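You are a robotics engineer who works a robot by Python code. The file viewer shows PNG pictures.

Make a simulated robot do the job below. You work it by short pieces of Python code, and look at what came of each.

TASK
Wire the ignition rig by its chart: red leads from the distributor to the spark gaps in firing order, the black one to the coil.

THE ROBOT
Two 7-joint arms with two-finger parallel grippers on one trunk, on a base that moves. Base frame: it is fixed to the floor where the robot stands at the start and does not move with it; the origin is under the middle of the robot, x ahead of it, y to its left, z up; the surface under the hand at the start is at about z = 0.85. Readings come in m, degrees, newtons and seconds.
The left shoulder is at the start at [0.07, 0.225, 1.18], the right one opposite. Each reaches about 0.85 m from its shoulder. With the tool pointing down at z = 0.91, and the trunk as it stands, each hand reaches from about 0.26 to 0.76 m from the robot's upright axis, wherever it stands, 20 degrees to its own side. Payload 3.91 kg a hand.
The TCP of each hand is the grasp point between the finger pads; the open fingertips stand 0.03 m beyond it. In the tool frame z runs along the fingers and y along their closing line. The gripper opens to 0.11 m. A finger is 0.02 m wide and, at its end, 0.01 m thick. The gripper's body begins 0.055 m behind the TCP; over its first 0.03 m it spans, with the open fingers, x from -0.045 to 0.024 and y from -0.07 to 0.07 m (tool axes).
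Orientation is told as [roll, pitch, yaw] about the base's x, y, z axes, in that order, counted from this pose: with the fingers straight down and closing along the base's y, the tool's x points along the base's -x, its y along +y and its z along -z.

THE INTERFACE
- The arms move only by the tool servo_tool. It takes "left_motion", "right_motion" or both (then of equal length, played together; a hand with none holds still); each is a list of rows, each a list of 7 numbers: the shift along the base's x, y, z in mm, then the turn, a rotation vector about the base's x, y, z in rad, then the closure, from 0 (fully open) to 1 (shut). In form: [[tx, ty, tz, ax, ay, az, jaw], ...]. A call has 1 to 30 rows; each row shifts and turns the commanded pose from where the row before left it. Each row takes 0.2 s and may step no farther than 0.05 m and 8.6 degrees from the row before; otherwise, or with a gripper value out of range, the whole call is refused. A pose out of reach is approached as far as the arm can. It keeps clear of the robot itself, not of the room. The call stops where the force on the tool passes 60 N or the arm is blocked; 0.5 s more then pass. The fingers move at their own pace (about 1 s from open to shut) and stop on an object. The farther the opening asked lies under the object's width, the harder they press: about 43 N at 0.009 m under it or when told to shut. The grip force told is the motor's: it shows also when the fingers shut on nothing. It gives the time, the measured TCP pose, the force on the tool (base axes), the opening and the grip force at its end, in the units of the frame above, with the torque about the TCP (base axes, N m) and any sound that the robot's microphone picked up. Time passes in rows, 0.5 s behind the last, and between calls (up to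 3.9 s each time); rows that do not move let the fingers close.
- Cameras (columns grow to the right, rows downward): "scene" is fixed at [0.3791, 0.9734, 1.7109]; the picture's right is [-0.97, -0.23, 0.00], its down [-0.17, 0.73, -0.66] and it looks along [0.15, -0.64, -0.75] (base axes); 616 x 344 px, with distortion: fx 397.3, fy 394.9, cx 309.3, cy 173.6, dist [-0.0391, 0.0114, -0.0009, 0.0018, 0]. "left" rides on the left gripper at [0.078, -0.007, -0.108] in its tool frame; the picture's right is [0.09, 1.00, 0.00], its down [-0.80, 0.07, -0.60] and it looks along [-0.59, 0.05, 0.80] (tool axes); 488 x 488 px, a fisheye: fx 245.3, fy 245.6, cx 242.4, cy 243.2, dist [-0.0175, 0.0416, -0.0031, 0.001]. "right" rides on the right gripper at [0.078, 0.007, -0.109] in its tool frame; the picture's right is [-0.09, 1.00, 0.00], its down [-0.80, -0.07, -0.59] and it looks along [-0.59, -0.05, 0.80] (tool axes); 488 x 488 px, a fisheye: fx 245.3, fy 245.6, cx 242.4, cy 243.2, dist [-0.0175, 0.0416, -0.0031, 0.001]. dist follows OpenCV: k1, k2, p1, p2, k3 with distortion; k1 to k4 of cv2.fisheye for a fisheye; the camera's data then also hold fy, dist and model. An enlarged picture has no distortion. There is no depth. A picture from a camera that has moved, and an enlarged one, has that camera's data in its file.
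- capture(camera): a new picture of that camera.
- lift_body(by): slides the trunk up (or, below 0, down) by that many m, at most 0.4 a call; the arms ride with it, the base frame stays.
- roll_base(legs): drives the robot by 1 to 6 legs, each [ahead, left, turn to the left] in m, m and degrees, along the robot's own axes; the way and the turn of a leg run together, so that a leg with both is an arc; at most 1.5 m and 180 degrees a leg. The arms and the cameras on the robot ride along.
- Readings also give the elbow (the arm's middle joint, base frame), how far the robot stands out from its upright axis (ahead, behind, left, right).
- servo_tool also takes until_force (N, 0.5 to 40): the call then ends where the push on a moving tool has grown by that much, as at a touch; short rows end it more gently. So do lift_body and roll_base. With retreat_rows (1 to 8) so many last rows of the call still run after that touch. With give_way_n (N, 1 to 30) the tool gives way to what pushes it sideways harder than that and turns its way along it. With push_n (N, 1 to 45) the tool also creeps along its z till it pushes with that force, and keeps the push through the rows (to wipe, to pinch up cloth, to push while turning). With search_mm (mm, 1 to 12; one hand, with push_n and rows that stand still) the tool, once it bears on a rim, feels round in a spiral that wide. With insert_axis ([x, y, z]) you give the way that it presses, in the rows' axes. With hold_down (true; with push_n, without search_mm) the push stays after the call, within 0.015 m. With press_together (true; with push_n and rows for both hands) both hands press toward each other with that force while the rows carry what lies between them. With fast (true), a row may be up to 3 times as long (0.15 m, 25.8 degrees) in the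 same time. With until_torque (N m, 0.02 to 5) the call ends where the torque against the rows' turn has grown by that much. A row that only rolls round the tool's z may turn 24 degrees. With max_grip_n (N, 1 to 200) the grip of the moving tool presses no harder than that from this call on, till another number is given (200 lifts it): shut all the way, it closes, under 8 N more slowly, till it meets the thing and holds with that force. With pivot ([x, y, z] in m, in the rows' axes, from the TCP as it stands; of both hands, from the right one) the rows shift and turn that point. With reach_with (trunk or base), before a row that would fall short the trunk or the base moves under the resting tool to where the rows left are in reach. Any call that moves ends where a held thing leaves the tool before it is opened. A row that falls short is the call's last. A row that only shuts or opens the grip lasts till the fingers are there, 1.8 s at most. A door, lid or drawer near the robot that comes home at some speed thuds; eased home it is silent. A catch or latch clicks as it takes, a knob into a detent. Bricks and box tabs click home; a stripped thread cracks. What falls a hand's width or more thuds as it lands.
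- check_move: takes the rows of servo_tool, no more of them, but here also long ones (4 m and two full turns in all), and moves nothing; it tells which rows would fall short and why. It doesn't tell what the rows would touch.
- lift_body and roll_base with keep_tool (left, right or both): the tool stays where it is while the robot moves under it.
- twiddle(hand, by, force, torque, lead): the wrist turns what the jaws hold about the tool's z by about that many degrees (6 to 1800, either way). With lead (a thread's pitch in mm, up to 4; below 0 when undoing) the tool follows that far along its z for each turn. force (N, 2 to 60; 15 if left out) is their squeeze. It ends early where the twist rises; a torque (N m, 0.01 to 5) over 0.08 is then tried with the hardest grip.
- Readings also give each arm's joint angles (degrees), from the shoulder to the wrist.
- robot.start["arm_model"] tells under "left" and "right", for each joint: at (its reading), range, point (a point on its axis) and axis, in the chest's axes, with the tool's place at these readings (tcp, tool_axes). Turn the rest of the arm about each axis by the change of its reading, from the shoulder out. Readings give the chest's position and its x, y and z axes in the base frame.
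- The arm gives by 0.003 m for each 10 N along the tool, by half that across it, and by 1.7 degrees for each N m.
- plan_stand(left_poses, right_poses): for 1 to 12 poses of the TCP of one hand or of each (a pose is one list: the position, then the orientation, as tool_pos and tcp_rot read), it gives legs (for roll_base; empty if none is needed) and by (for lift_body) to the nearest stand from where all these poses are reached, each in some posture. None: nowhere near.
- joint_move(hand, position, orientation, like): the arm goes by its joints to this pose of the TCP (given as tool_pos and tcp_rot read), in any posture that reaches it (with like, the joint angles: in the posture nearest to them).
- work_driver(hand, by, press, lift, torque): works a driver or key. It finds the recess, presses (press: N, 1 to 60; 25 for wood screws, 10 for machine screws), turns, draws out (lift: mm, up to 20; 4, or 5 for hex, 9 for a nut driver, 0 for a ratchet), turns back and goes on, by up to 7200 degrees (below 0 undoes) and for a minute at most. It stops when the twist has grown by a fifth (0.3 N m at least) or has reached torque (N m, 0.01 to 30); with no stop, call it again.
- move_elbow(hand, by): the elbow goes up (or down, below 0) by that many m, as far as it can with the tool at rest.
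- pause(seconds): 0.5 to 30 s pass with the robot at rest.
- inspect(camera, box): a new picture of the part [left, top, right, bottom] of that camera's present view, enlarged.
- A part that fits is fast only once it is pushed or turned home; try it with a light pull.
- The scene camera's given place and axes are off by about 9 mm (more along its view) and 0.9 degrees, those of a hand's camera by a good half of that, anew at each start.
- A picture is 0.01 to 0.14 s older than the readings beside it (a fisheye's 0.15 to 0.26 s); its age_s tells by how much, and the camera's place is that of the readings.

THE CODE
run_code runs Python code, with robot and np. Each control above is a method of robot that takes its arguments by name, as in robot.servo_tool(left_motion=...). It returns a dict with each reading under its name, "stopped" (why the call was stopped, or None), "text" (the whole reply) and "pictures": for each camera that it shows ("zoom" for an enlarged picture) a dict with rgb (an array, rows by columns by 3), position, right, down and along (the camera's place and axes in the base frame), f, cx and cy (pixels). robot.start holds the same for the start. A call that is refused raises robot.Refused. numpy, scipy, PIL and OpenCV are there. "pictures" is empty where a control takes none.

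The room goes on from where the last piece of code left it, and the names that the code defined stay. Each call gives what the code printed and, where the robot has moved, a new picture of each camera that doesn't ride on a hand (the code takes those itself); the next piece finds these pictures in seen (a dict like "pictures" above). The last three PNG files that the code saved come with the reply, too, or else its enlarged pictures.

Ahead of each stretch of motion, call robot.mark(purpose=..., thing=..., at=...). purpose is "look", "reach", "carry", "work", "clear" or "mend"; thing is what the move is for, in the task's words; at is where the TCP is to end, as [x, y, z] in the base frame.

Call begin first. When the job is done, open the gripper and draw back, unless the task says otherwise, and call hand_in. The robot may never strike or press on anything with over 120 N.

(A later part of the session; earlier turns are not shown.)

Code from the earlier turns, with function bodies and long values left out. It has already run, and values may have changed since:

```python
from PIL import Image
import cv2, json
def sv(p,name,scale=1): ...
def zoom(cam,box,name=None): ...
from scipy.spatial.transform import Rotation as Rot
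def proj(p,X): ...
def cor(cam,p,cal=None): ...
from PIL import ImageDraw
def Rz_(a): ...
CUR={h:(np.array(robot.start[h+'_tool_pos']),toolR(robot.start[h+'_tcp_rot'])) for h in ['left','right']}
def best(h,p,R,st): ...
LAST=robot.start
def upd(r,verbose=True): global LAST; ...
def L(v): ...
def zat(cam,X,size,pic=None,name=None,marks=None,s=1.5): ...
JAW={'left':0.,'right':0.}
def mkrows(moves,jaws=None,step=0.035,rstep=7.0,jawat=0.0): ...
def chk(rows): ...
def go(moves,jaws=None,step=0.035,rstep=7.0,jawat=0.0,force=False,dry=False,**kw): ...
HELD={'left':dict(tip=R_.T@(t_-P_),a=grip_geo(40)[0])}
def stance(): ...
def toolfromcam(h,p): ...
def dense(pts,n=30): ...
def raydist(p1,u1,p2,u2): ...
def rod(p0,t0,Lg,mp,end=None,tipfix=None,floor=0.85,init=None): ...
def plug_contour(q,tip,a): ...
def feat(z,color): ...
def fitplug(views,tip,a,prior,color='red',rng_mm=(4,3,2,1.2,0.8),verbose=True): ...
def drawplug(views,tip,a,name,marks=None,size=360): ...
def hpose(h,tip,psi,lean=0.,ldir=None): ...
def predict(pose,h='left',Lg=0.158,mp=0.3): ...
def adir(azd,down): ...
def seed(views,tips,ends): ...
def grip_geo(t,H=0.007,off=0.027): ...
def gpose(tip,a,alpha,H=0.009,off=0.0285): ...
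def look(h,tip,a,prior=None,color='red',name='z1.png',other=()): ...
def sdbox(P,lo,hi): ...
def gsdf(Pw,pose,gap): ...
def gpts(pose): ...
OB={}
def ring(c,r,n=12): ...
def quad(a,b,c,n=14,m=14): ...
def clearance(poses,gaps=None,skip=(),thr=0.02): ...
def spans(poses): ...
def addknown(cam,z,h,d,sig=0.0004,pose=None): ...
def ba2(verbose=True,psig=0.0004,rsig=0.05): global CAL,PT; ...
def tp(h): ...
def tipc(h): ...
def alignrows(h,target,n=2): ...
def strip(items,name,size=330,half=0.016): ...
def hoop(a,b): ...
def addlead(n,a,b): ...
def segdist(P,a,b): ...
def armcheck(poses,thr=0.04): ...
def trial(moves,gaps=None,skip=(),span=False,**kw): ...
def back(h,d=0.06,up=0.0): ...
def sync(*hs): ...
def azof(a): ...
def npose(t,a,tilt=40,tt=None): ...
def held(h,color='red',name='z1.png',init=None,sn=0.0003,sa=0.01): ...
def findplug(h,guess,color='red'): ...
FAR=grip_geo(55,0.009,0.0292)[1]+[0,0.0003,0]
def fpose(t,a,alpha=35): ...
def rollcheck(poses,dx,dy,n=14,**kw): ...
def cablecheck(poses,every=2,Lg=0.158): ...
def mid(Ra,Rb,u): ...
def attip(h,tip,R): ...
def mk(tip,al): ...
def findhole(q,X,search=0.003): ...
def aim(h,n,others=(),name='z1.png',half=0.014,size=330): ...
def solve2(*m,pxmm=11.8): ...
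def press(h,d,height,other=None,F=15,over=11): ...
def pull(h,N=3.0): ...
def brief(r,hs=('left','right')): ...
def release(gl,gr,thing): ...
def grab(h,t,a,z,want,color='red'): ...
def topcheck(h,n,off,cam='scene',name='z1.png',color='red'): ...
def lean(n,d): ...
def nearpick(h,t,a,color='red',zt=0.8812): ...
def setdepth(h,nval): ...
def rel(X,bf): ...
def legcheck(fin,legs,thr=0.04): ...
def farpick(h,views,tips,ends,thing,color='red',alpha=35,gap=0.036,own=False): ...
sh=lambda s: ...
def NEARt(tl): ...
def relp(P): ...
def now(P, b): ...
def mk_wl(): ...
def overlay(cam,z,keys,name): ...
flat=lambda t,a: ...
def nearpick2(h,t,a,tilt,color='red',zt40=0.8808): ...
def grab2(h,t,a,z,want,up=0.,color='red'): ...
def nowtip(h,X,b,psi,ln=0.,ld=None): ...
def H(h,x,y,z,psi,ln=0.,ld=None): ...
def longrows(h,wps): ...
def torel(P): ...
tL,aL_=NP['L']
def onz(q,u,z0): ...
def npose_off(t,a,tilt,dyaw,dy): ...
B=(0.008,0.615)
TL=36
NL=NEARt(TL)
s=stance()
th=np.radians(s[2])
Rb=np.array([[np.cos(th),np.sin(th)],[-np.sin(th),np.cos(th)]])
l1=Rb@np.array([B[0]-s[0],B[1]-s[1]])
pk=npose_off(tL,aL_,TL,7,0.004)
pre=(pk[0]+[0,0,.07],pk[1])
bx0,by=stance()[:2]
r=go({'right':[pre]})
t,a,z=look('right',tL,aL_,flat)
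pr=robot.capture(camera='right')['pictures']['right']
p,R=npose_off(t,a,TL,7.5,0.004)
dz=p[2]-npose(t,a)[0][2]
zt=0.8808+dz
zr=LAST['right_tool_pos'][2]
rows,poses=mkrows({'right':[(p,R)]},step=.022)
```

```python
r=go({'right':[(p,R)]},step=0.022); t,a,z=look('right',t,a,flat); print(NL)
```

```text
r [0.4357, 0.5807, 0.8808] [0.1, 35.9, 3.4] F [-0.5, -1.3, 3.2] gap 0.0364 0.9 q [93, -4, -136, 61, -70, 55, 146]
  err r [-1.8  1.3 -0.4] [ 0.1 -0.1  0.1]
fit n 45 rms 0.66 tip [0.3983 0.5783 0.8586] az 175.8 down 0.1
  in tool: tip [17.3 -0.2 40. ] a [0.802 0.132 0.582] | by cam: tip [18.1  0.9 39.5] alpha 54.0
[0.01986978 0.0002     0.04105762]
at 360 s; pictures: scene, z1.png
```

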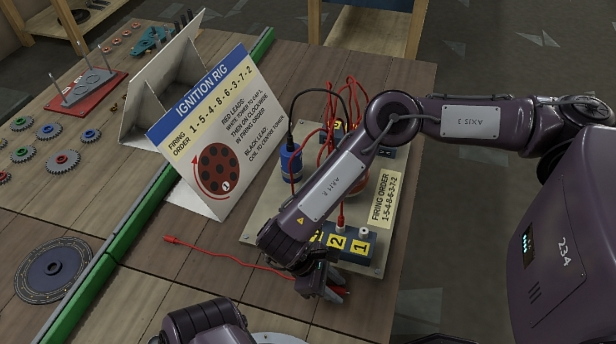

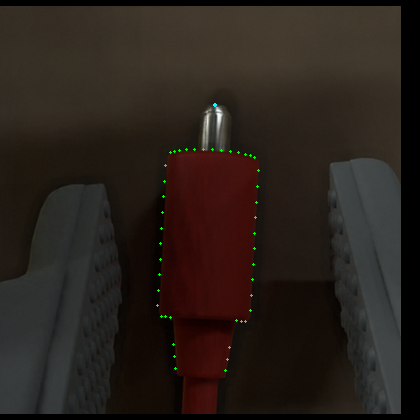

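```python
P,R=toolfromcam('right',z); tt=R.T@(t-P); at=grip_geo(36)[0]; e=(tt-(NL+[.0003,0,.0003]))@at
d=R@at*e*1000+[0,0,1.0]; print(d)
r=upd(robot.servo_tool(right_motion=[[float(d[0]),float(d[1]),float(d[2]),0,0,0,JAW['right']],[0,0,0,0,0,0,1.0]]),False); brief(r,['right']); JAW['right']=1.0
t0=tt-at*e; t0[1]=0.0002
HELD['right']=held('right',init=dict(tip=t0,a=at),sn=0.0005,sa=0.006)
```

```text
[2.77417071 0.16836863 1.00208462]
r [0.4386, 0.58, 0.8813] [0.0, 35.9, 3.0] F [1.3, 0.1, -0.5] gap 0.0145 43.1 q [93, -4, -136, 60, -70, 56, 146]
right held: tip [21.8  0.3 42. ] alpha 54.0 side 0.5
at 361 s; pictures: scene, z1.png
```

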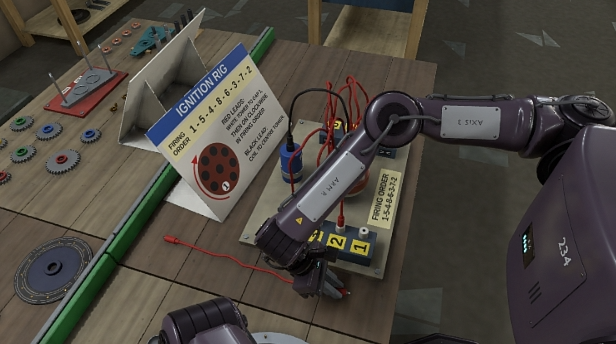

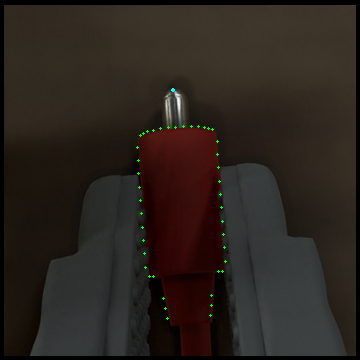

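```python
sync(); p0,R0_=CUR['right']
wr=[(p0+[0,0.003,.04],R0_),hpose('right',[bx0+.355,.592,.953],40,17,0)]
wl=[gpose([bx0+.70,.562,.954],adir(-3,30),35)]
ps=trial({'left':wl,'right':wr},gaps={'left':.033}); clearance(ps,{'left':.033},thr=.07); armcheck(ps,thr=.08)
print(best('right',*wr[-1],stance()),best('left',*wl[-1],stance()))
pf=gpose([bx0+.737,.553,.853],adir(-5,30),35); print(best('left',*pf,stance())); clearance({'left':[pf]},{'left':.033},thr=.07)
print(sh(robot.check_move(left_motion=longrows('left',wl+[pf]))['text']))
```

```text
every row is in reach
  clear(n=16): r-table 1 @0; r-blockL 11 body@0; b-hands 116 @4
  arms: b-arms 110@2 {'l': [94, -14, -113, 36, -62, 2, -38], 'r': [92, 59, -113, 143, -34, -32, 119]}
  clear(n=16): r-table 1 @0; r-blockL 11 body@0; r-hoop2 51 body@7; r-G2 53 body@0; r-plugG2 56 body@0; r-G3 59 body@0; r-relG2 60 body@4; l-hoop4 61 body@15; r-plugG3 62 body@0; r-relG3 65 body@0; r-hoop3 67 body@0; b-hands 116 @4
  arms: b-arms 110@2 {'l': [94, -14, -113, 36, -62, 2, -38], 'r': [92, 59, -113, 143, -34, -32, 119]}
(np.float64(3.5943006743280854), 26) (np.float64(12.404275729018307), 77)
(-1, 0)
  clear(n=1): b-hands -16 @0; l-table 7 @0; l-blockL 60 motor@0; l-chart 66 tip@0
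left (row 1: the arm would meet the other arm; short by 0.107 m and
at 361 s; pictures: scene
```

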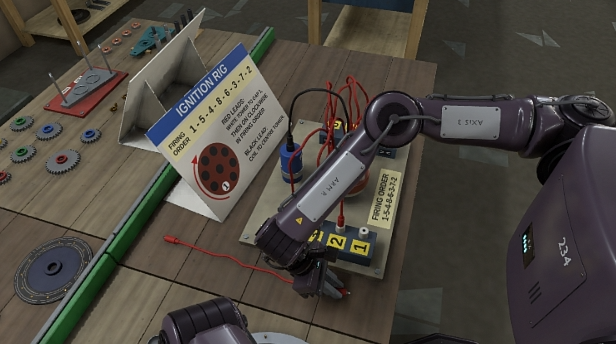

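```python
s=stance()
for dy,hd in [(0,0),(-.04,0),(-.08,0),(0,-6),(0,-10),(0,-14),(-.04,-8),(-.04,-12)]:
    st=(s[0],s[1]+dy,hd,s[3])
    print(dy,hd,'far',[int(best('left',*gpose([x,.553,.853],adir(-5,30),35),st)[0]) for x in (.725,.737,.75)],'near',np.round(best('right',*wr[-1],st)[0],1))
```

```text
0 0 far [5, -1, -1] near 3.8
-0.04 0 far [13, 10, 6] near 6.6
-0.08 0 far [20, 18, 14] near 10.8
0 -6 far [17, 15, 11] near 8.3
0 -10 far [25, 23, 20] near 11.1
0 -14 far [31, 30, 28] near 14.0
-0.04 -8 far [29, 26, 24] near 12.7
-0.04 -12 far [33, 33, 31] near 15.4
at 361 s; pictures: none, as the robot has not moved
```

```python
def rotb(P,deg,c):
    Rz=Rot.from_euler('z',deg,degrees=True).as_matrix(); c=np.array([c[0],c[1],0]); return (c+Rz@(P[0]-c),Rz@P[1])
hov=gpose([bx0+.70,.558,.954],adir(-5,30),35); dth=-10-s[2]
wl=[rotb(hov,-dth,s)]
wr=[(p0+[0,0.003,.04],R0_),hpose('right',[bx0+.36,.59,.953],38,17,0)]
ps=trial({'left':wl,'right':wr},gaps={'left':.033})
robot.mark(purpose='carry',thing='red lead for gap 1',at=L(wr[-1][0]))
r=go({'left':wl,'right':wr})
robot.mark(purpose='reach',thing='red lead for gap 1',at=L(hov[0]))
r=upd(robot.roll_base(legs=[[0,0,float(dth)]],keep_tool='right')); print(stance(),r.get('stopped')); sync()
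d2,d1=findplug('left',np.array([bx0+.72,.552,.865]))
```

```text
every row is in reach
  clear(n=16): r-table 1 @0; r-blockL 11 body@0; b-hands 138 @3
  arms: b-arms 120@2 {'l': [97, 7, -111, 58, -63, -5, -31], 'r': [93, 57, -113, 142, -35, -34, 122]}
l [0.6744, 0.6807, 0.9916] [0.0, 24.7, -174.7] F [0.2, 0.6, -0.2] gap 0.0332 0.1 q [102, 5, -120, 63, -58, 1, -24]
r [0.3573, 0.5785, 0.9996] [13.5, -39.8, 28.2] F [-0.4, 0.1, 0.0] gap 0.0145 43.0 q [96, 57, -117, 144, -33, -35, 123]
  err l [ 2.4 -0.8  1.4] [-0.   0.3  0. ]
  err r [0.  1.5 1.2] [0.5 0.2 0. ]
l [0.6727, 0.5623, 0.9919] [0.0, 24.5, 175.1] F [0.3, 0.4, -0.5] gap 0.0332 0.1 q [102, 5, -120, 63, -58, 1, -24]
r [0.3571, 0.5788, 1.0001] [13.2, -40.1, 29.0] F [0.3, 0.5, 0.0] gap 0.0145 43.0 q [95, 43, -113, 137, -33, -30, 123]
(-0.0013, 0.6295, -9.8, 1.2666) None
at 367 s; pictures: scene, z2.png, z3.png
```

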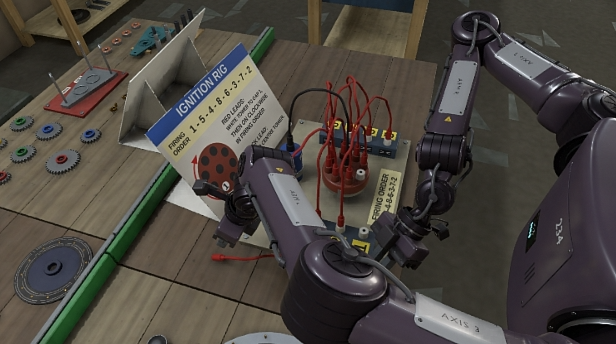

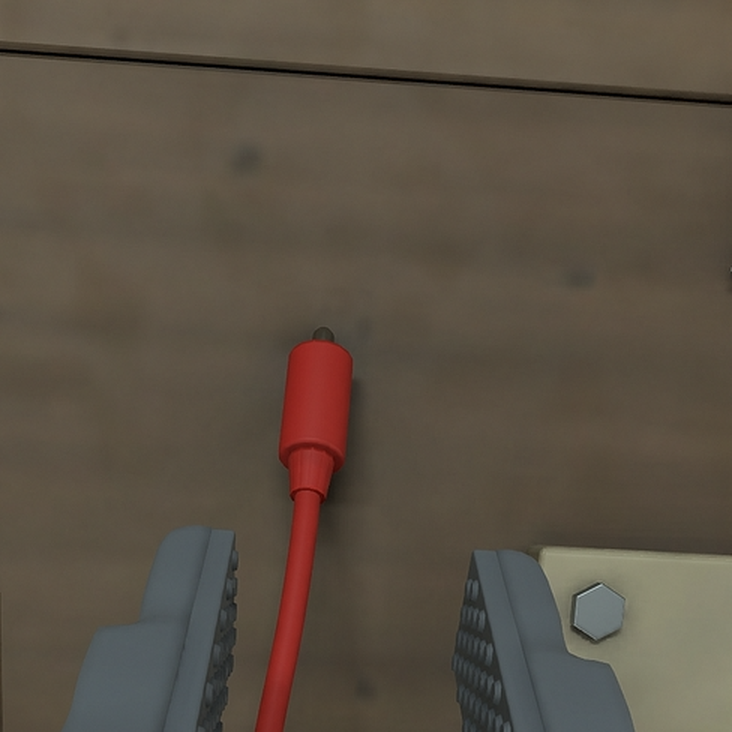

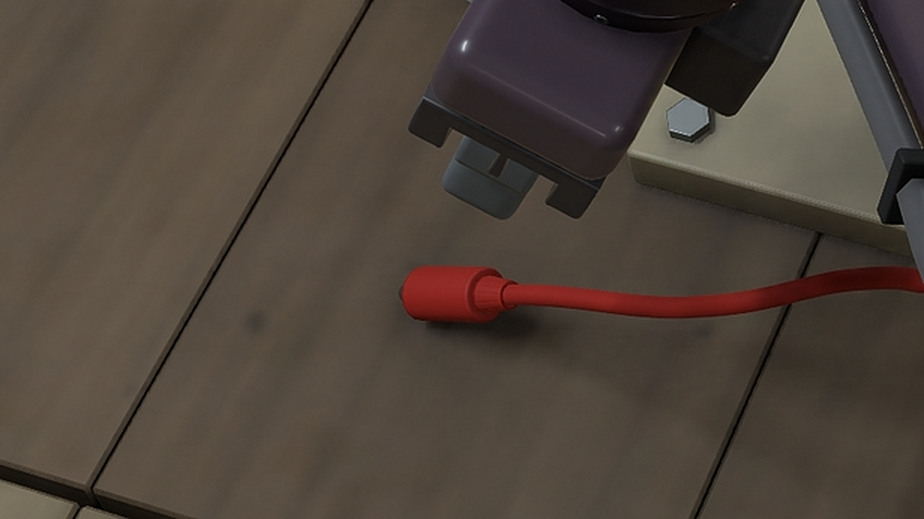

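```python
v=[cor('scene',d1),cor('left',d2)]
t,a,z=farpick('left',v,[(399,294),(323,329)],[(510,295),(308,497)],'red lead for gap 1',gap=.033,own=True); print(FAR)
```

```text
fit n 78 rms 1.06 tip [0.7427 0.5606 0.8506] az -6.2 down 28.8
fit n 41 rms 0.45 tip [0.7425 0.5606 0.853 ] az -6.3 down 28.9
  every row is in reach
  clear(n=6): l-table 7 @5; b-hands 180 @2
  arms: b-arms 137@5 {'l': [83, -5, -122, 31, -49, 3, -39]}
l [0.7144, 0.5662, 0.8883] [-0.1, 26.0, 173.8] F [-0.5, 0.0, -0.4] gap 0.0332 0.0 q [87, -2, -126, 40, -47, 3, -33]
  err l [ 3.   1.9 -0.6] [0.1 0.1 0.1]
fit n 43 rms 0.56 tip [0.7417 0.5605 0.8508] az -6.3 down 28.2
  in tool: tip [ 8.5  2.8 45.9] a [0.585 0.003 0.811] | by cam: tip [12.1  1.1 46. ] alpha 35.7
[0.01224192 0.0003     0.04607373]
at 369 s; pictures: scene, z1.png
```

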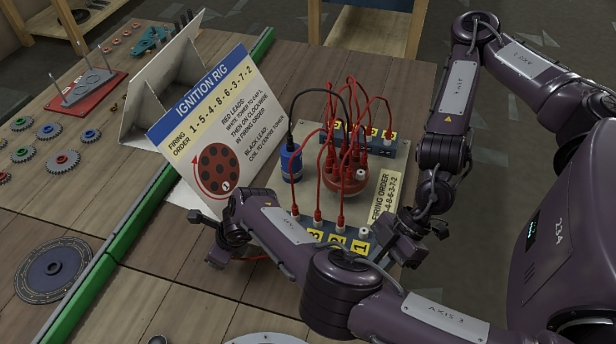

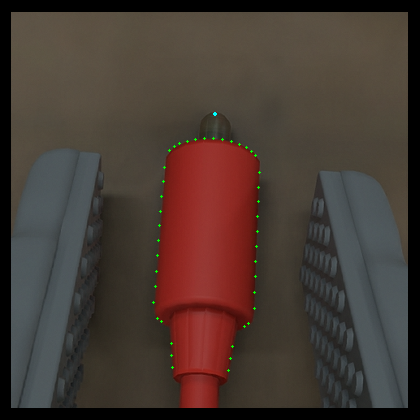

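```python
r=grab('left',t,a,z,FAR); sync(); s=stance(); print(s)
def nearest(h,poses,gap,skip,n=6):
    res={}
    for pose in poses:
        for k,(Pw,r) in OB.items():
            if k in skip: continue
            for part,d in gsdf(Pw,pose,gap).items():
                d=d.min()-r
                if d<res.get(k,(9,))[0]: res[k]=(d,part)
    return '; '.join('%s %d %s'%(k,v[0]*1000,v[1]) for k,v in sorted(res.items(),key=lambda kv:kv[1][0])[:n])
STS=[(-.10,.42,-10),(-.10,.46,-10),(-.13,.44,-10),(-.06,.44,-10),(-.10,.50,-10)]
for psi in (-25,-15,-5,5):
    ps=[hpose('right',PT['T1']+[0,0,d],psi) for d in (0.008,-0.0103)]
    print(psi,nearest('right',ps,.024,('T1',)),[int(best('right',*ps[1],(*b,1.27))[0]) for b in STS])
for psi in (-60,-75,-90):
    ps=[hpose('left',PT['G1']+[0,0,d],psi) for d in (0.008,-0.0103)]
    print(psi,nearest('left',ps,.03,('G1',),4),[int(best('left',*ps[1],(*b,1.27))[0]) for b in STS])
```

```text
before: tip [12.1  1.1 46. ] trim [-0.2 -0.8  0.1]
l [0.7133, 0.5649, 0.8898] [-0.1, 26.0, 173.8] F [-0.7, 1.0, 1.0] gap 0.0145 43.0 q [87, -3, -126, 40, -47, 3, -33]
left held: tip [12.1  0.2 46. ] alpha 35.7 side -0.6
(-0.0013, 0.6295, -9.8, 1.2666)
-25 plugT2 2 tip; plugT5 2 tip; relT2 6 tip; relT5 6 tip; hoop2 7 tip; hoop5 8 tip [18, 21, 23, 16, 26]
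-15 plugT2 3 tip; plugT5 4 tip; relT2 6 tip; T2 8 tip; relT5 8 tip; hoop2 8 tip [27, 30, 33, 24, 28]
-5 plugT2 4 tip; relT2 6 finger; plugT5 7 tip; T2 7 tip; hoop2 7 finger; relT5 10 tip [30, 27, 34, 22, 24]
5 relT2 2 finger; hoop2 3 finger; plugT2 3 finger; T2 6 tip; plugT5 10 tip; relT5 14 tip [26, 24, 31, 18, 23]
-60 plugG2 23 tip; blockL 25 tip; relG2 26 tip; G2 27 tip [25, 27, 31, 19, 30]
-75 plugG2 21 tip; relG2 24 tip; G2 25 tip; blockL 26 tip [30, 32, 37, 23, 34]
-90 plugG2 20 finger; relG2 20 finger; hoop2 22 finger; G2 23 tip [36, 38, 40, 30, 40]
at 370 s; pictures: scene, z1.png
```

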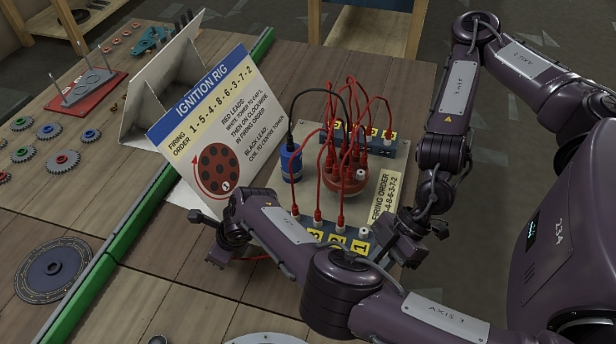

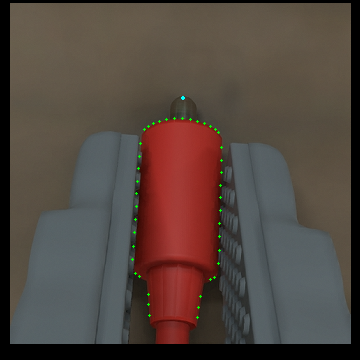

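```python
BF=(-0.11,0.43); PSL,PSR=-75,-6
tl,al=tipc('left'); R0l=CUR['left'][1]
w2=hpose('left',[.60,.665,.97],-110,-15,0); w1=attip('left',tl+[-.02,0.003,.05],mid(R0l,w2[1],.15))
wl=[w1,w2,hpose('left',[.43,.71,.965],PSL)]
wr=[hpose('right',[.375,.565,.965],33,12,0),hpose('right',[.40,.545,.975],22,4,0)]
ps=trial({'left':wl,'right':wr},span=True); cablecheck(ps); clearance(ps,thr=.06)
dv=np.array([BF[0]-s[0],BF[1]-s[1],0])
rp=legcheck({'left':wl[-1],'right':wr[-1]},[list(dv)],thr=0.06); cablecheck(rp,every=3)
finL=hpose('left',PT['G1']+[0,0,.008],PSL); finR=hpose('right',PT['T1']+[0,0,.008],PSR)
tr_=lambda P,dz=0:(P[0]-dv-[0,0,dz],P[1])
print(best('right',*wr[-1],s),best('left',*wl[-1],s))
print(sh(robot.check_move(right_motion=longrows('right',[CUR['right']]+wr+[tr_(finR),tr_(finR,.03)]),left_motion=longrows('left',wl+[tr_(finL),tr_(finL,.03)]))['text']))
```

```text
every row is in reach
  clear(n=21): l-table 7 @0; b-hands 123 @20
  arms: b-arms 138@0 {'l': [68, 79, -76, 130, -52, 2, 73], 'r': [80, 49, -99, 139, -39, -53, 120]}
  span [0.35 0.32 0.3  0.27 0.25 0.24 0.23 0.21 0.18 0.17 0.17]
  cable: left 2@4
  clear(n=21): l-table 7 @0; r-hoop2 56 body@20; b-hands 123 @20
  clear(n=11): r-hoop2 56 body@0; b-hands 123 @6
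  cable: left 11@10
(np.float64(5.575588555344306), 80) (np.float64(15.494169140771273), 18)
ok
at 370 s; pictures: scene
```

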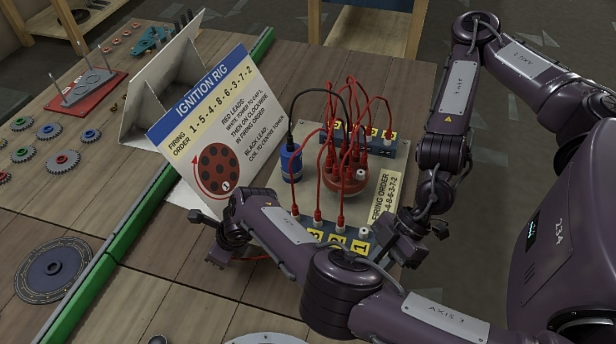

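```python
robot.mark(purpose='carry',thing='red lead for gap 1',at=L(finR[0]))
r=go({'left':wl,'right':wr})
s=stance(); th=np.radians(s[2]); Rb=np.array([[np.cos(th),np.sin(th)],[-np.sin(th),np.cos(th)]]); l1=Rb@np.array([BF[0]-s[0],BF[1]-s[1]])
r=upd(robot.roll_base(legs=[[float(l1[0]),float(l1[1]),0]])); print(stance(),r.get('stopped')); sync()
for h in('left','right'): HELD[h]=held(h,name='z1.png' if h=='left' else 'z2.png')
z=zoom('scene',[270,60,470,300],'z3.png')
```

```text
l [0.4273, 0.7245, 1.0119] [0.8, -35.9, -75.1] F [-0.4, -0.8, 0.0] gap 0.0145 43.0 q [77, 80, -85, 132, -51, 2, 75]
r [0.3832, 0.5379, 1.0179] [1.2, -50.4, 21.2] F [0.4, 0.0, 0.6] gap 0.0145 42.9 q [96, 44, -114, 141, -37, -53, 130]
  err l [ 2.3 -1.9  2.5] [-0.1 -0.1  0.4]
  err r [-0.2  0.8 -0.7] [-0.1 -0.2  0.1]
l [0.3182, 0.5195, 1.0103] [1.0, -35.9, -75.6] F [-0.4, -0.8, -0.6] gap 0.0145 43.0 q [77, 80, -85, 132, -51, 2, 75]
r [0.2755, 0.3327, 1.018] [1.7, -50.2, 20.5] F [-0.4, -0.3, -0.1] gap 0.0145 43.2 q [96, 45, -114, 141, -36, -53, 130]
(-0.1077, 0.4263, -9.8, 1.2642) None
left held: tip [12.   0.1 46. ] alpha 35.7 side -0.6
right held: tip [21.7  0.3 42.4] alpha 54.7 side 0.2
at 377 s; pictures: scene, z1.png, z2.png, z3.png
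```

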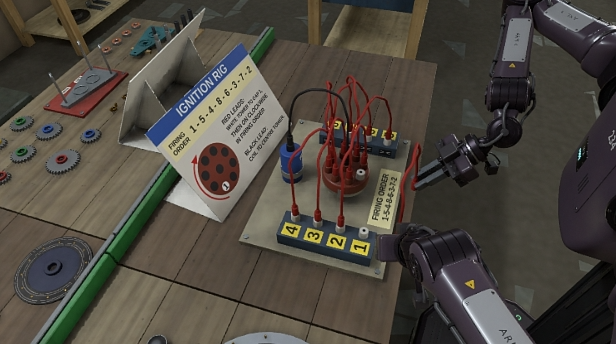

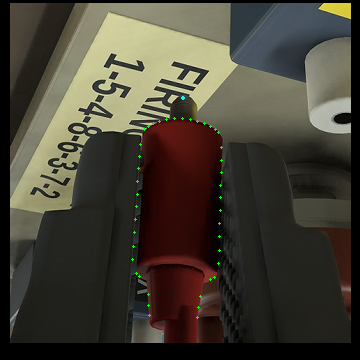

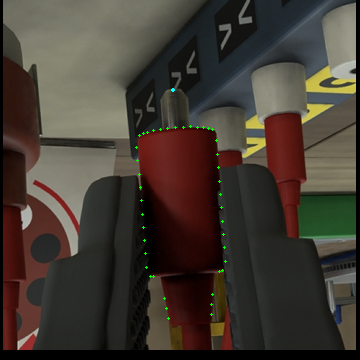

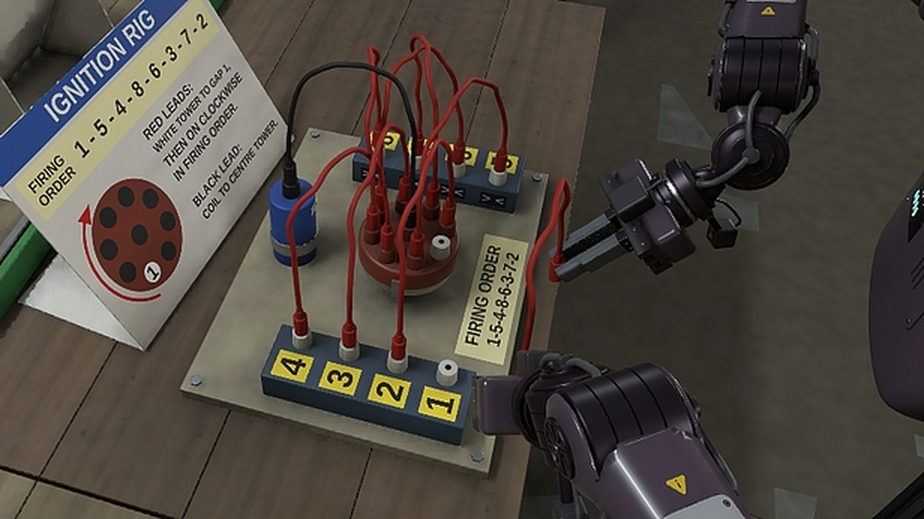

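```python
finL=hpose('left',PT['G1']+[0,0,.008],PSL); finR=hpose('right',PT['T1']+[0,0,.008],PSR)
wl=[hpose('left',PT['G1']+[-.015,0.012,.02],PSL),finL]; wr=[hpose('right',PT['T1']+[-.04,0.004,.015],PSR+1),finR]
ps=trial({'left':wl,'right':wr},span=True,step=0.025); cablecheck(ps)
print(sh(robot.check_move(right_motion=longrows('right',wr+[(finR[0]-[0,0,.03],finR[1])]),left_motion=longrows('left',wl+[(finL[0]-[0,0,.03],finL[1])]))['text']))
overlay('scene',z,['hoop2'],'z1.png')
```

```text
every row is in reach
  clear(n=8): r-plugT2 8 tip@7; r-relT2 11 tip@7; r-hoop2 11 finger@7; r-relT5 12 tip@7; r-hoop5 14 tip@7; r-plugT5 15 tip@7; b-hands 71 @7
  arms: b-arms 128@7 {'l': [75, 61, -85, 113, -50, -1, 73], 'r': [79, 28, -92, 113, -69, -64, 158]}
  span [0.16 0.16 0.16 0.16]
  cable: hoop5 18@7; hoop2 2@7; left 6@7
ok
at 377 s; pictures: scene, z1.png
```

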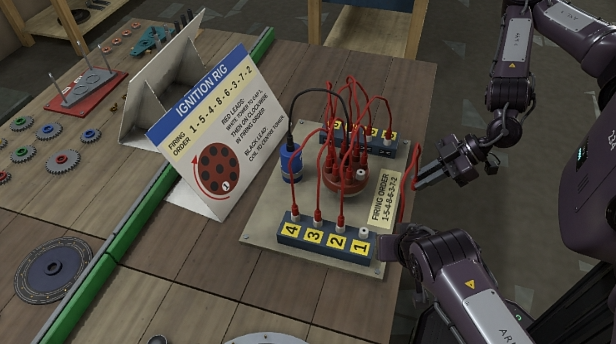

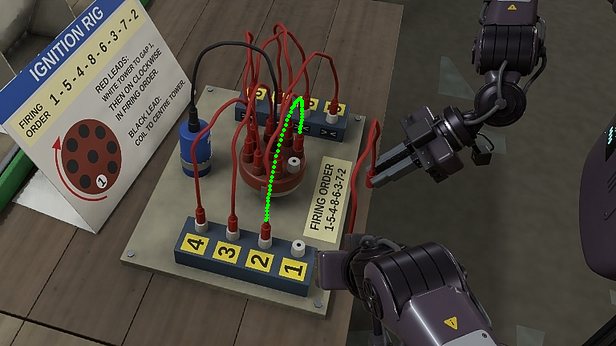

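```python
robot.mark(purpose='carry',thing='red lead for gap 1',at=L(finR[0]))
r=go({'left':wl,'right':wr},step=0.025); sync()
oR,aR=aim('right','T1',('left','scene'),'z1.png')
oL,aL=aim('left','G1',('right','scene'),'z2.png')
```

```text
l [0.3833, 0.4679, 0.983] [1.0, -35.9, -75.6] F [-0.3, 0.4, 0.0] gap 0.0145 43.4 q [76, 63, -86, 116, -50, -1, 74]
r [0.4013, 0.3059, 1.0151] [-0.1, -54.7, -5.9] F [0.1, 0.0, -0.4] gap 0.0145 42.9 q [80, 28, -93, 114, -72, -65, 162]
  err l [-1.6  3.2 -0.4] [-0.1 -0.2 -0. ]
  err r [-0.7  2.7 -1.2] [ 0.1 -0.   0. ]
right pin-T1 (mm): [ 0.1 -0.8  8.2] score 0.91 shift of socket [-0.3  0.2 -0.9] tilt [-0.   0.2]
left pin-G1 (mm): [-2.9 -0.5  9.1] score 0.89 shift of socket [ 0.6  1.1 -1.1] tilt [ 0.1 -0.1]
at 380 s; pictures: scene, z1.png, z2.png
```

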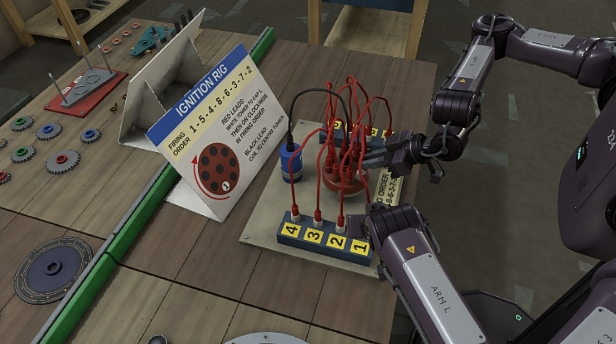

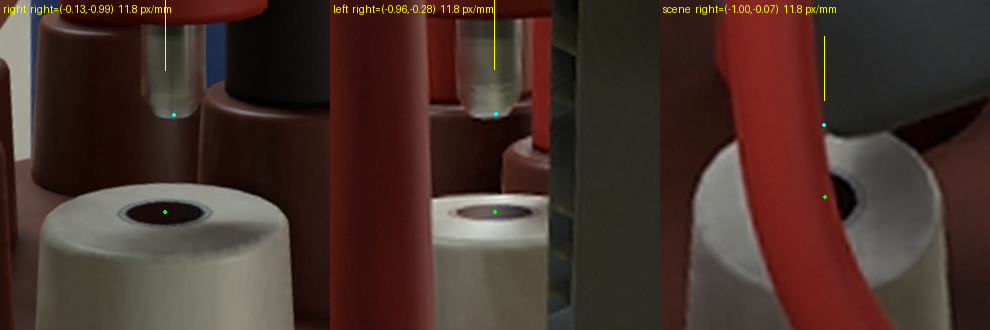

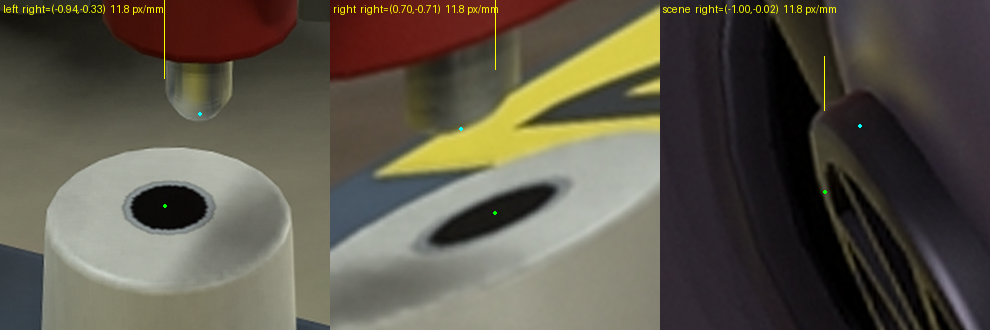

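```python
robot.mark(purpose='work',thing='red lead of gap 1',at=L(CUR['right'][0]-[0,0,0.018]))
r=press('right',[0.7,-0.8],8.0,other=('left',[2.5,0.5,-3.5]))
if 'snap' in r['text']:
    r=pull('right'); sync()
    strip([('right',PT['T1']+[0,0,0.004],{'h':PT['T1']}),('left',PT['T1']+[0,0,0.004],{'h':PT['T1']}),('scene',PT['T1']+[0,0,0.004],{'h':PT['T1']})],'z1.png')
    oL,aL=aim('left','G1',('right',),'z2.png')
```

```text
STOPPED: stopped in row 13 (right hand): the force on the tool changed by as much as
r [0.4012, 0.3053, 0.9977] [0.0, -55.3, -5.8] F [-1.2, 1.2, 2.6] gap 0.0145 43.5 q [72, 30, -88, 114, -63, -70, 148]
  * heard snap
  moved [  0.1   2.3 -16.8] expected down 18.3
STOPPED: stopped in row 4 (right hand): the force on the tool changed by as much as 
r [0.4014, 0.3054, 0.9979] [-0.2, -54.9, -5.7] F [0.6, -0.6, -3.0] gap 0.0145 42.7 q [72, 30, -87, 114, -64, -70, 149]
  moved [-0.2 -1.2 -0.8]
left pin-G1 (mm): [-0.2 -0.7  5.9] score 0.88 shift of socket [ 1.6  1.6 -1.5] tilt [ 0.2 -0. ]
at 384 s; pictures: scene, z1.png, z2.png
```

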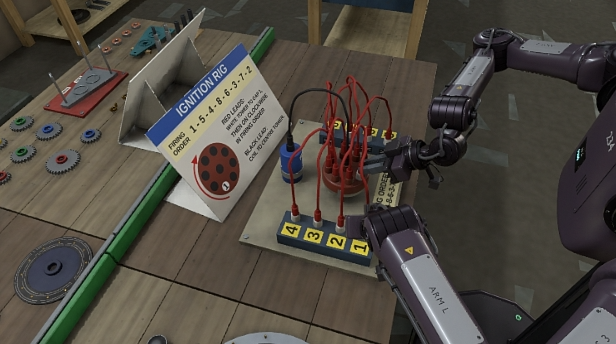

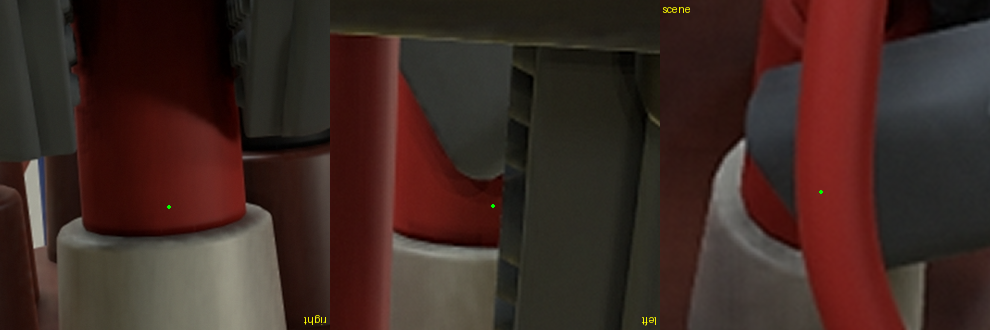

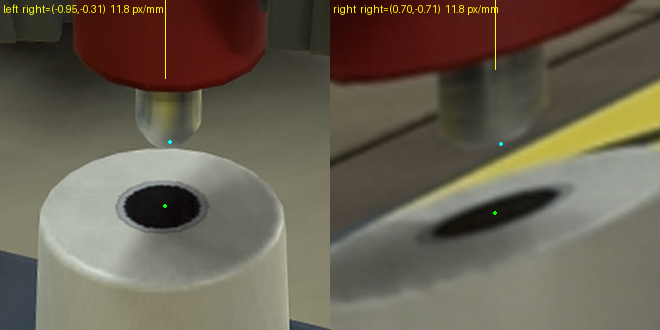

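```python
robot.mark(purpose='work',thing='red lead of gap 1',at=L(CUR['left'][0]-[0,0,0.016]))
r=press('left',[-0.4,-0.3],5.7)
if 'snap' in r['text']:
    r=pull('left'); sync()
    strip([('left',PT['G1']+[0,0,0.004],{'h':PT['G1']}),('right',PT['G1']+[0,0,0.004],{'h':PT['G1']}),('right',PT['T1']+[0,0,0.004],{'h':PT['T1']})],'z1.png')
```

```text
STOPPED: stopped in row 12 (left hand): the force on the tool changed by as much as 
l [0.3857, 0.4682, 0.9656] [1.0, -36.3, -75.6] F [1.1, 0.8, 0.8] gap 0.0145 43.2 q [74, 62, -87, 115, -47, -2, 71]
  * heard snap
  moved [ -0.5   1.3 -14.1] expected down 16.0
STOPPED: stopped in row 3 (left hand): the force on the tool changed by as much as w
l [0.3858, 0.4679, 0.9658] [0.9, -35.8, -75.7] F [0.4, 0.0, -0.7] gap 0.0145 42.8 q [74, 62, -87, 114, -48, -2, 72]
  moved [ 0.2 -1.1 -0.4]
at 388 s; pictures: scene, z1.png
```

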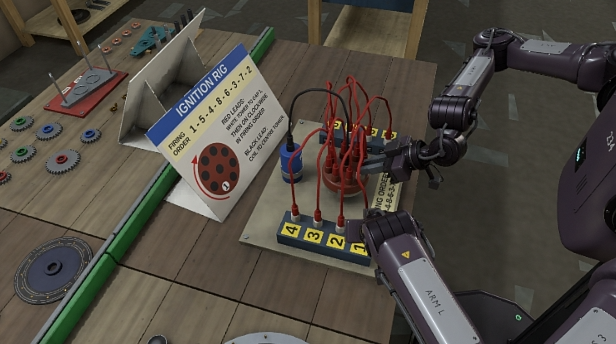

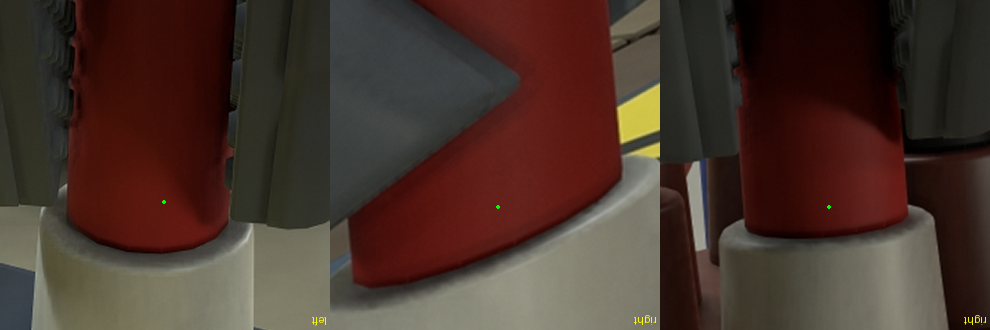

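```python
addlead('1','T1','G1')
def mk():
    wl=[back('left',.055),(np.array([.315,.62,1.06]),hpose('left',[0,0,0],-58,-12)[1])]
    wr=[back('right',.06),(np.array([.27,.27,1.075]),hpose('right',[0,0,0],8,0)[1])]
    return wl,wr
wl,wr=mk()
ps=trial({'left':wl,'right':wr},gaps={'left':.03,'right':.022},skip=('plugT1','relT1','plugG1','relG1','T1','G1'))
rows,_=mkrows({'left':wl,'right':wr})
if 'short' not in chk(rows):
    release(0.03,0.022,'red lead of gap 1'); wl,wr=mk()
    robot.mark(purpose='clear',thing='ignition rig',at=L(wr[-1][0]))
    r=go({'left':wl,'right':wr},{'left':0.0,'right':0.0},jawat=0.6); sync()
    z=zoom('scene',[255,60,425,280],'z1.png')
    sv(robot.capture(camera='right')['pictures']['right'],'z2.png',1.8); sv(robot.capture(camera='left')['pictures']['left'],'z3.png',1.8)
```

```text
right hand would fall short: row 7, 8 (row 7: joint 4, 5 at its end (1 is at the shoulder); short by 0.011 m and 1.0 degrees; the last pose is in reach with the trunk moved by 0.1 m; with reach_with the robot looks for a place from which the rows are in reach)
  clear(n=9): r-plugT2 5 tip@0; l-hoop1 5 motor@0; r-T2 7 tip@0; r-relT2 8 finger@0; r-plugT5 8 tip@0; r-hoop2 10 finger@0; r-hoop1 10 tip@0; r-relT5 12 tip@0; r-T5 18 tip@0; r-hoop5 19 tip@0; b-hands 73 @0
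  arms: b-arms 129@0 {'l': [74, 110, -83, 138, -35, 12, 74], 'r': [-3, -3, -5, 144, -84, -82, 74]}
at 388 s; pictures: scene
```

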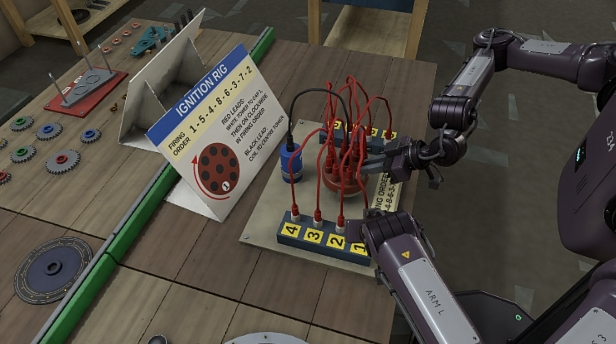

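```python
def mk():
    wl=[back('left',.055),(np.array([.325,.61,1.05]),hpose('left',[0,0,0],-60,-8)[1])]
    wr=[back('right',.06),(np.array([.275,.275,1.04]),hpose('right',[0,0,0],12,6)[1])]
    return wl,wr
wl,wr=mk()
rows,poses=mkrows({'left':wl,'right':wr}); tx=chk(rows); print(sh(tx)); n=len(poses['left'])
clearance({h:p[int(n*.6):] for h,p in poses.items()},{'left':.11,'right':.11},thr=.05)
if 'short' not in tx:
    release(0.03,0.022,'red lead of gap 1'); wl,wr=mk()
    robot.mark(purpose='clear',thing='ignition rig',at=L(wr[-1][0]))
    r=go({'left':wl,'right':wr},{'left':0.0,'right':0.0},jawat=0.7); sync()
    z=zoom('scene',[255,60,425,280],'z1.png')
    sv(robot.capture(camera='right')['pictures']['right'],'z2.png',1.8); sv(robot.capture(camera='left')['pictures']['left'],'z3.png',1.8)
```

```text
ok
  clear(n=4): b-hands 164 @0
l [0.386, 0.4679, 0.9645] [0.8, -35.8, -75.6] F [-0.2, -1.3, 0.0] gap 0.0304 0.1 q [74, 62, -87, 115, -48, -2, 72]
r [0.4013, 0.3053, 0.9977] [-0.3, -55.0, -5.7] F [-0.1, 0.3, -0.2] gap 0.0221 0.0 q [72, 30, -88, 114, -64, -70, 149]
  * left_mean force [0.4, -0.01, -0.3]
  * right_mean force [0.08, 0.17, 0.09]
l [0.3281, 0.6095, 1.0478] [0.9, -44.0, -60.5] F [-1.5, -0.1, 1.3] gap 0.11 0.1 q [75, 104, -85, 136, -39, 9, 74]
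r [0.2742, 0.2769, 1.0423] [-0.3, -48.4, 12.2] F [0.8, -0.1, -0.6] gap 0.1092 0.0 q [-8, -3, -4, 143, -84, -79, 68]
  err l [ 3.1 -0.5 -2.2] [-0.2 -0.1  0. ]
  err r [-0.8  1.9  2.3] [-0.1  0.3 -0. ]
at 392 s; pictures: scene, z1.png, z2.png, z3.png
```

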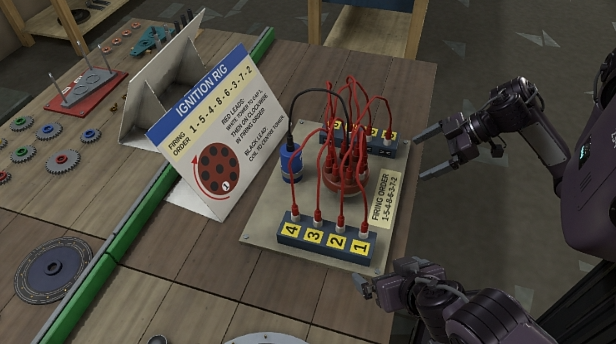

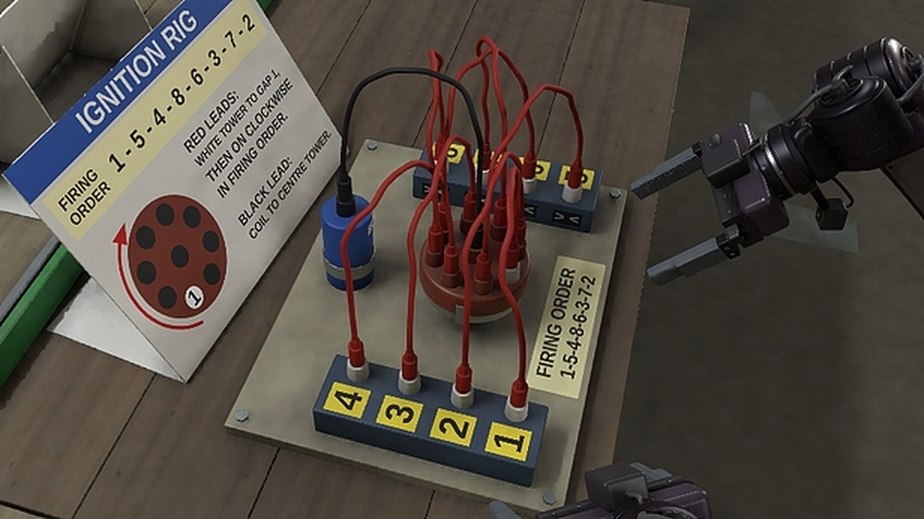

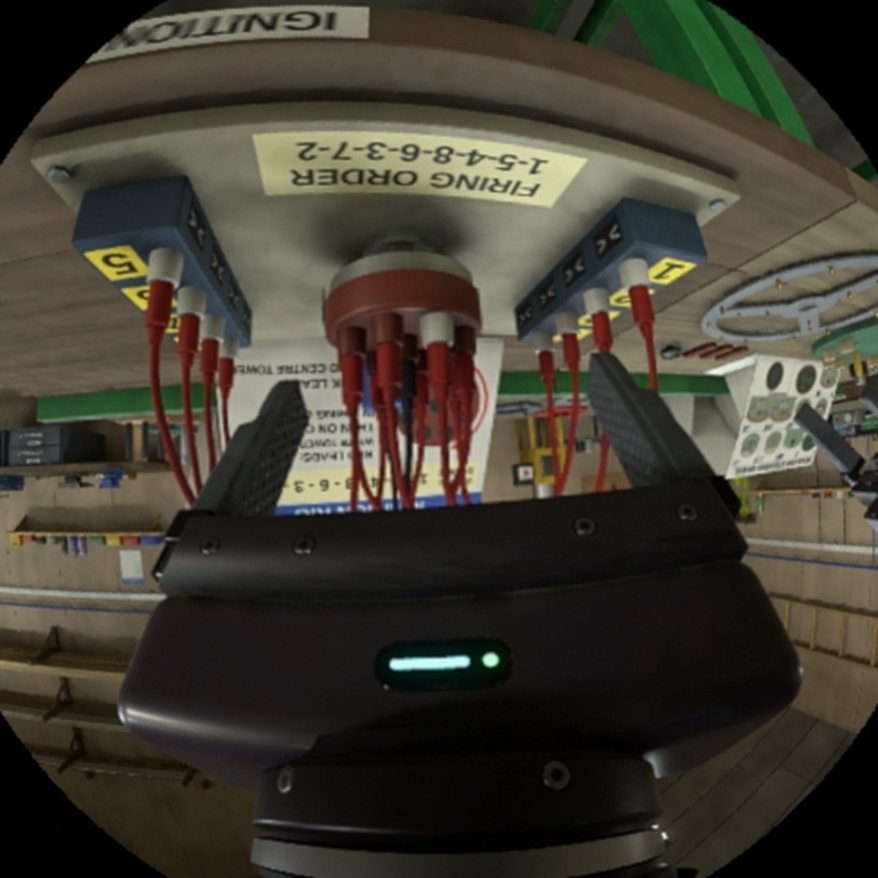

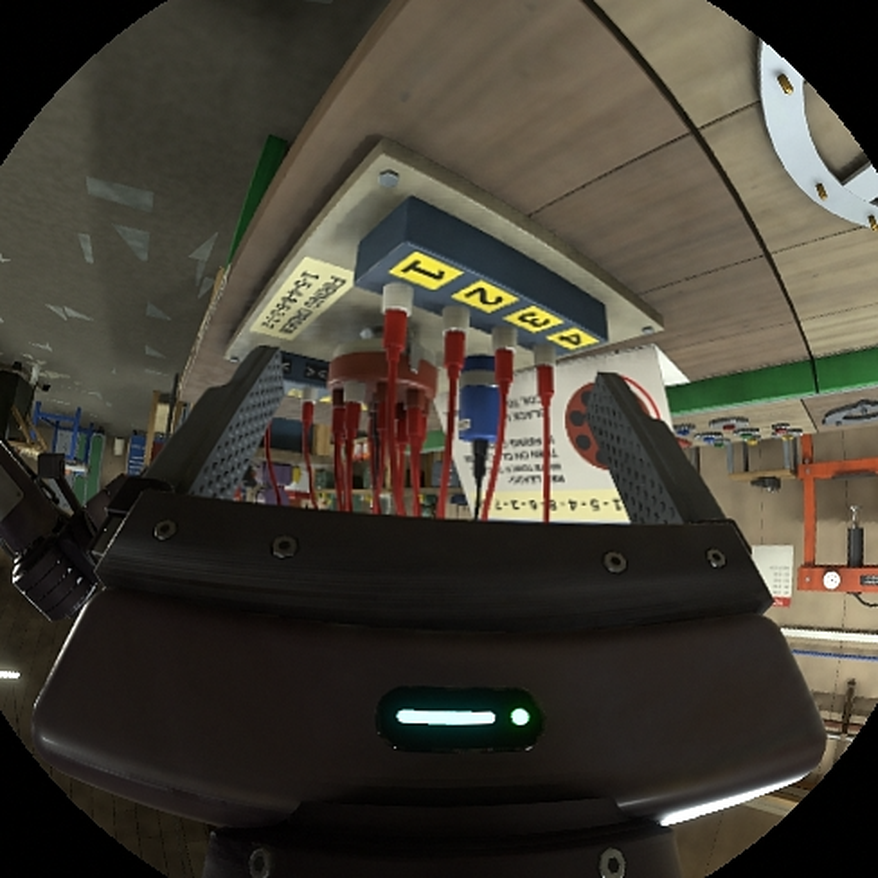

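```python
def sheet(items,name,cols,size=230,half=0.017):
    ims=[]
    for cam,n in items:
        X=PT[n]+[0,0,0.004]
        z=zat(cam,X,70 if cam=='scene' else 50); q=cor(cam,z); o=np.array(q['position'])
        c=proj(q,X)[0]; up=proj(q,X+[0,0,0.004])[0]-c; up/=np.linalg.norm(up); rt=np.array([-up[1],up[0]])
        k=q['f']/((X-o)@q['along'])*half; s=2*k/size; A=np.c_[rt*s,-up*s]; o0=c-A@np.array([size/2,size/2])
        im=cv2.warpAffine(np.asarray(z['rgb']).astype(np.uint8),np.c_[A,o0],(size,size),flags=cv2.INTER_CUBIC|cv2.WARP_INVERSE_MAP)
        im=Image.fromarray((255*(im/255.)**0.7).astype(np.uint8)); ImageDraw.Draw(im).text((3,3),n+' '+cam,fill=(255,255,0)); ims.append(np.asarray(im))
    while len(ims)%cols: ims.append(np.zeros_like(ims[0]))
    Image.fromarray(np.concatenate([np.concatenate(ims[i:i+cols],1) for i in range(0,len(ims),cols)],0)).save(name)
sheet([('right','G%d'%i) for i in range(1,9)]+[('left','G%d'%i) for i in range(1,5)]+[('scene','G%d'%i) for i in range(5,9)],'z1.png',4)
TT=['T1','T5','T4','T8','T6','T3','T7','T2','TC','CO']
sheet([('scene',n) for n in TT],'z2.png',5)
sheet([('left',n) for n in TT]+[('right',n) for n in TT],'z3.png',5)
```

```text
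at 392 s; pictures: z1.png, z2.png, z3.png
```

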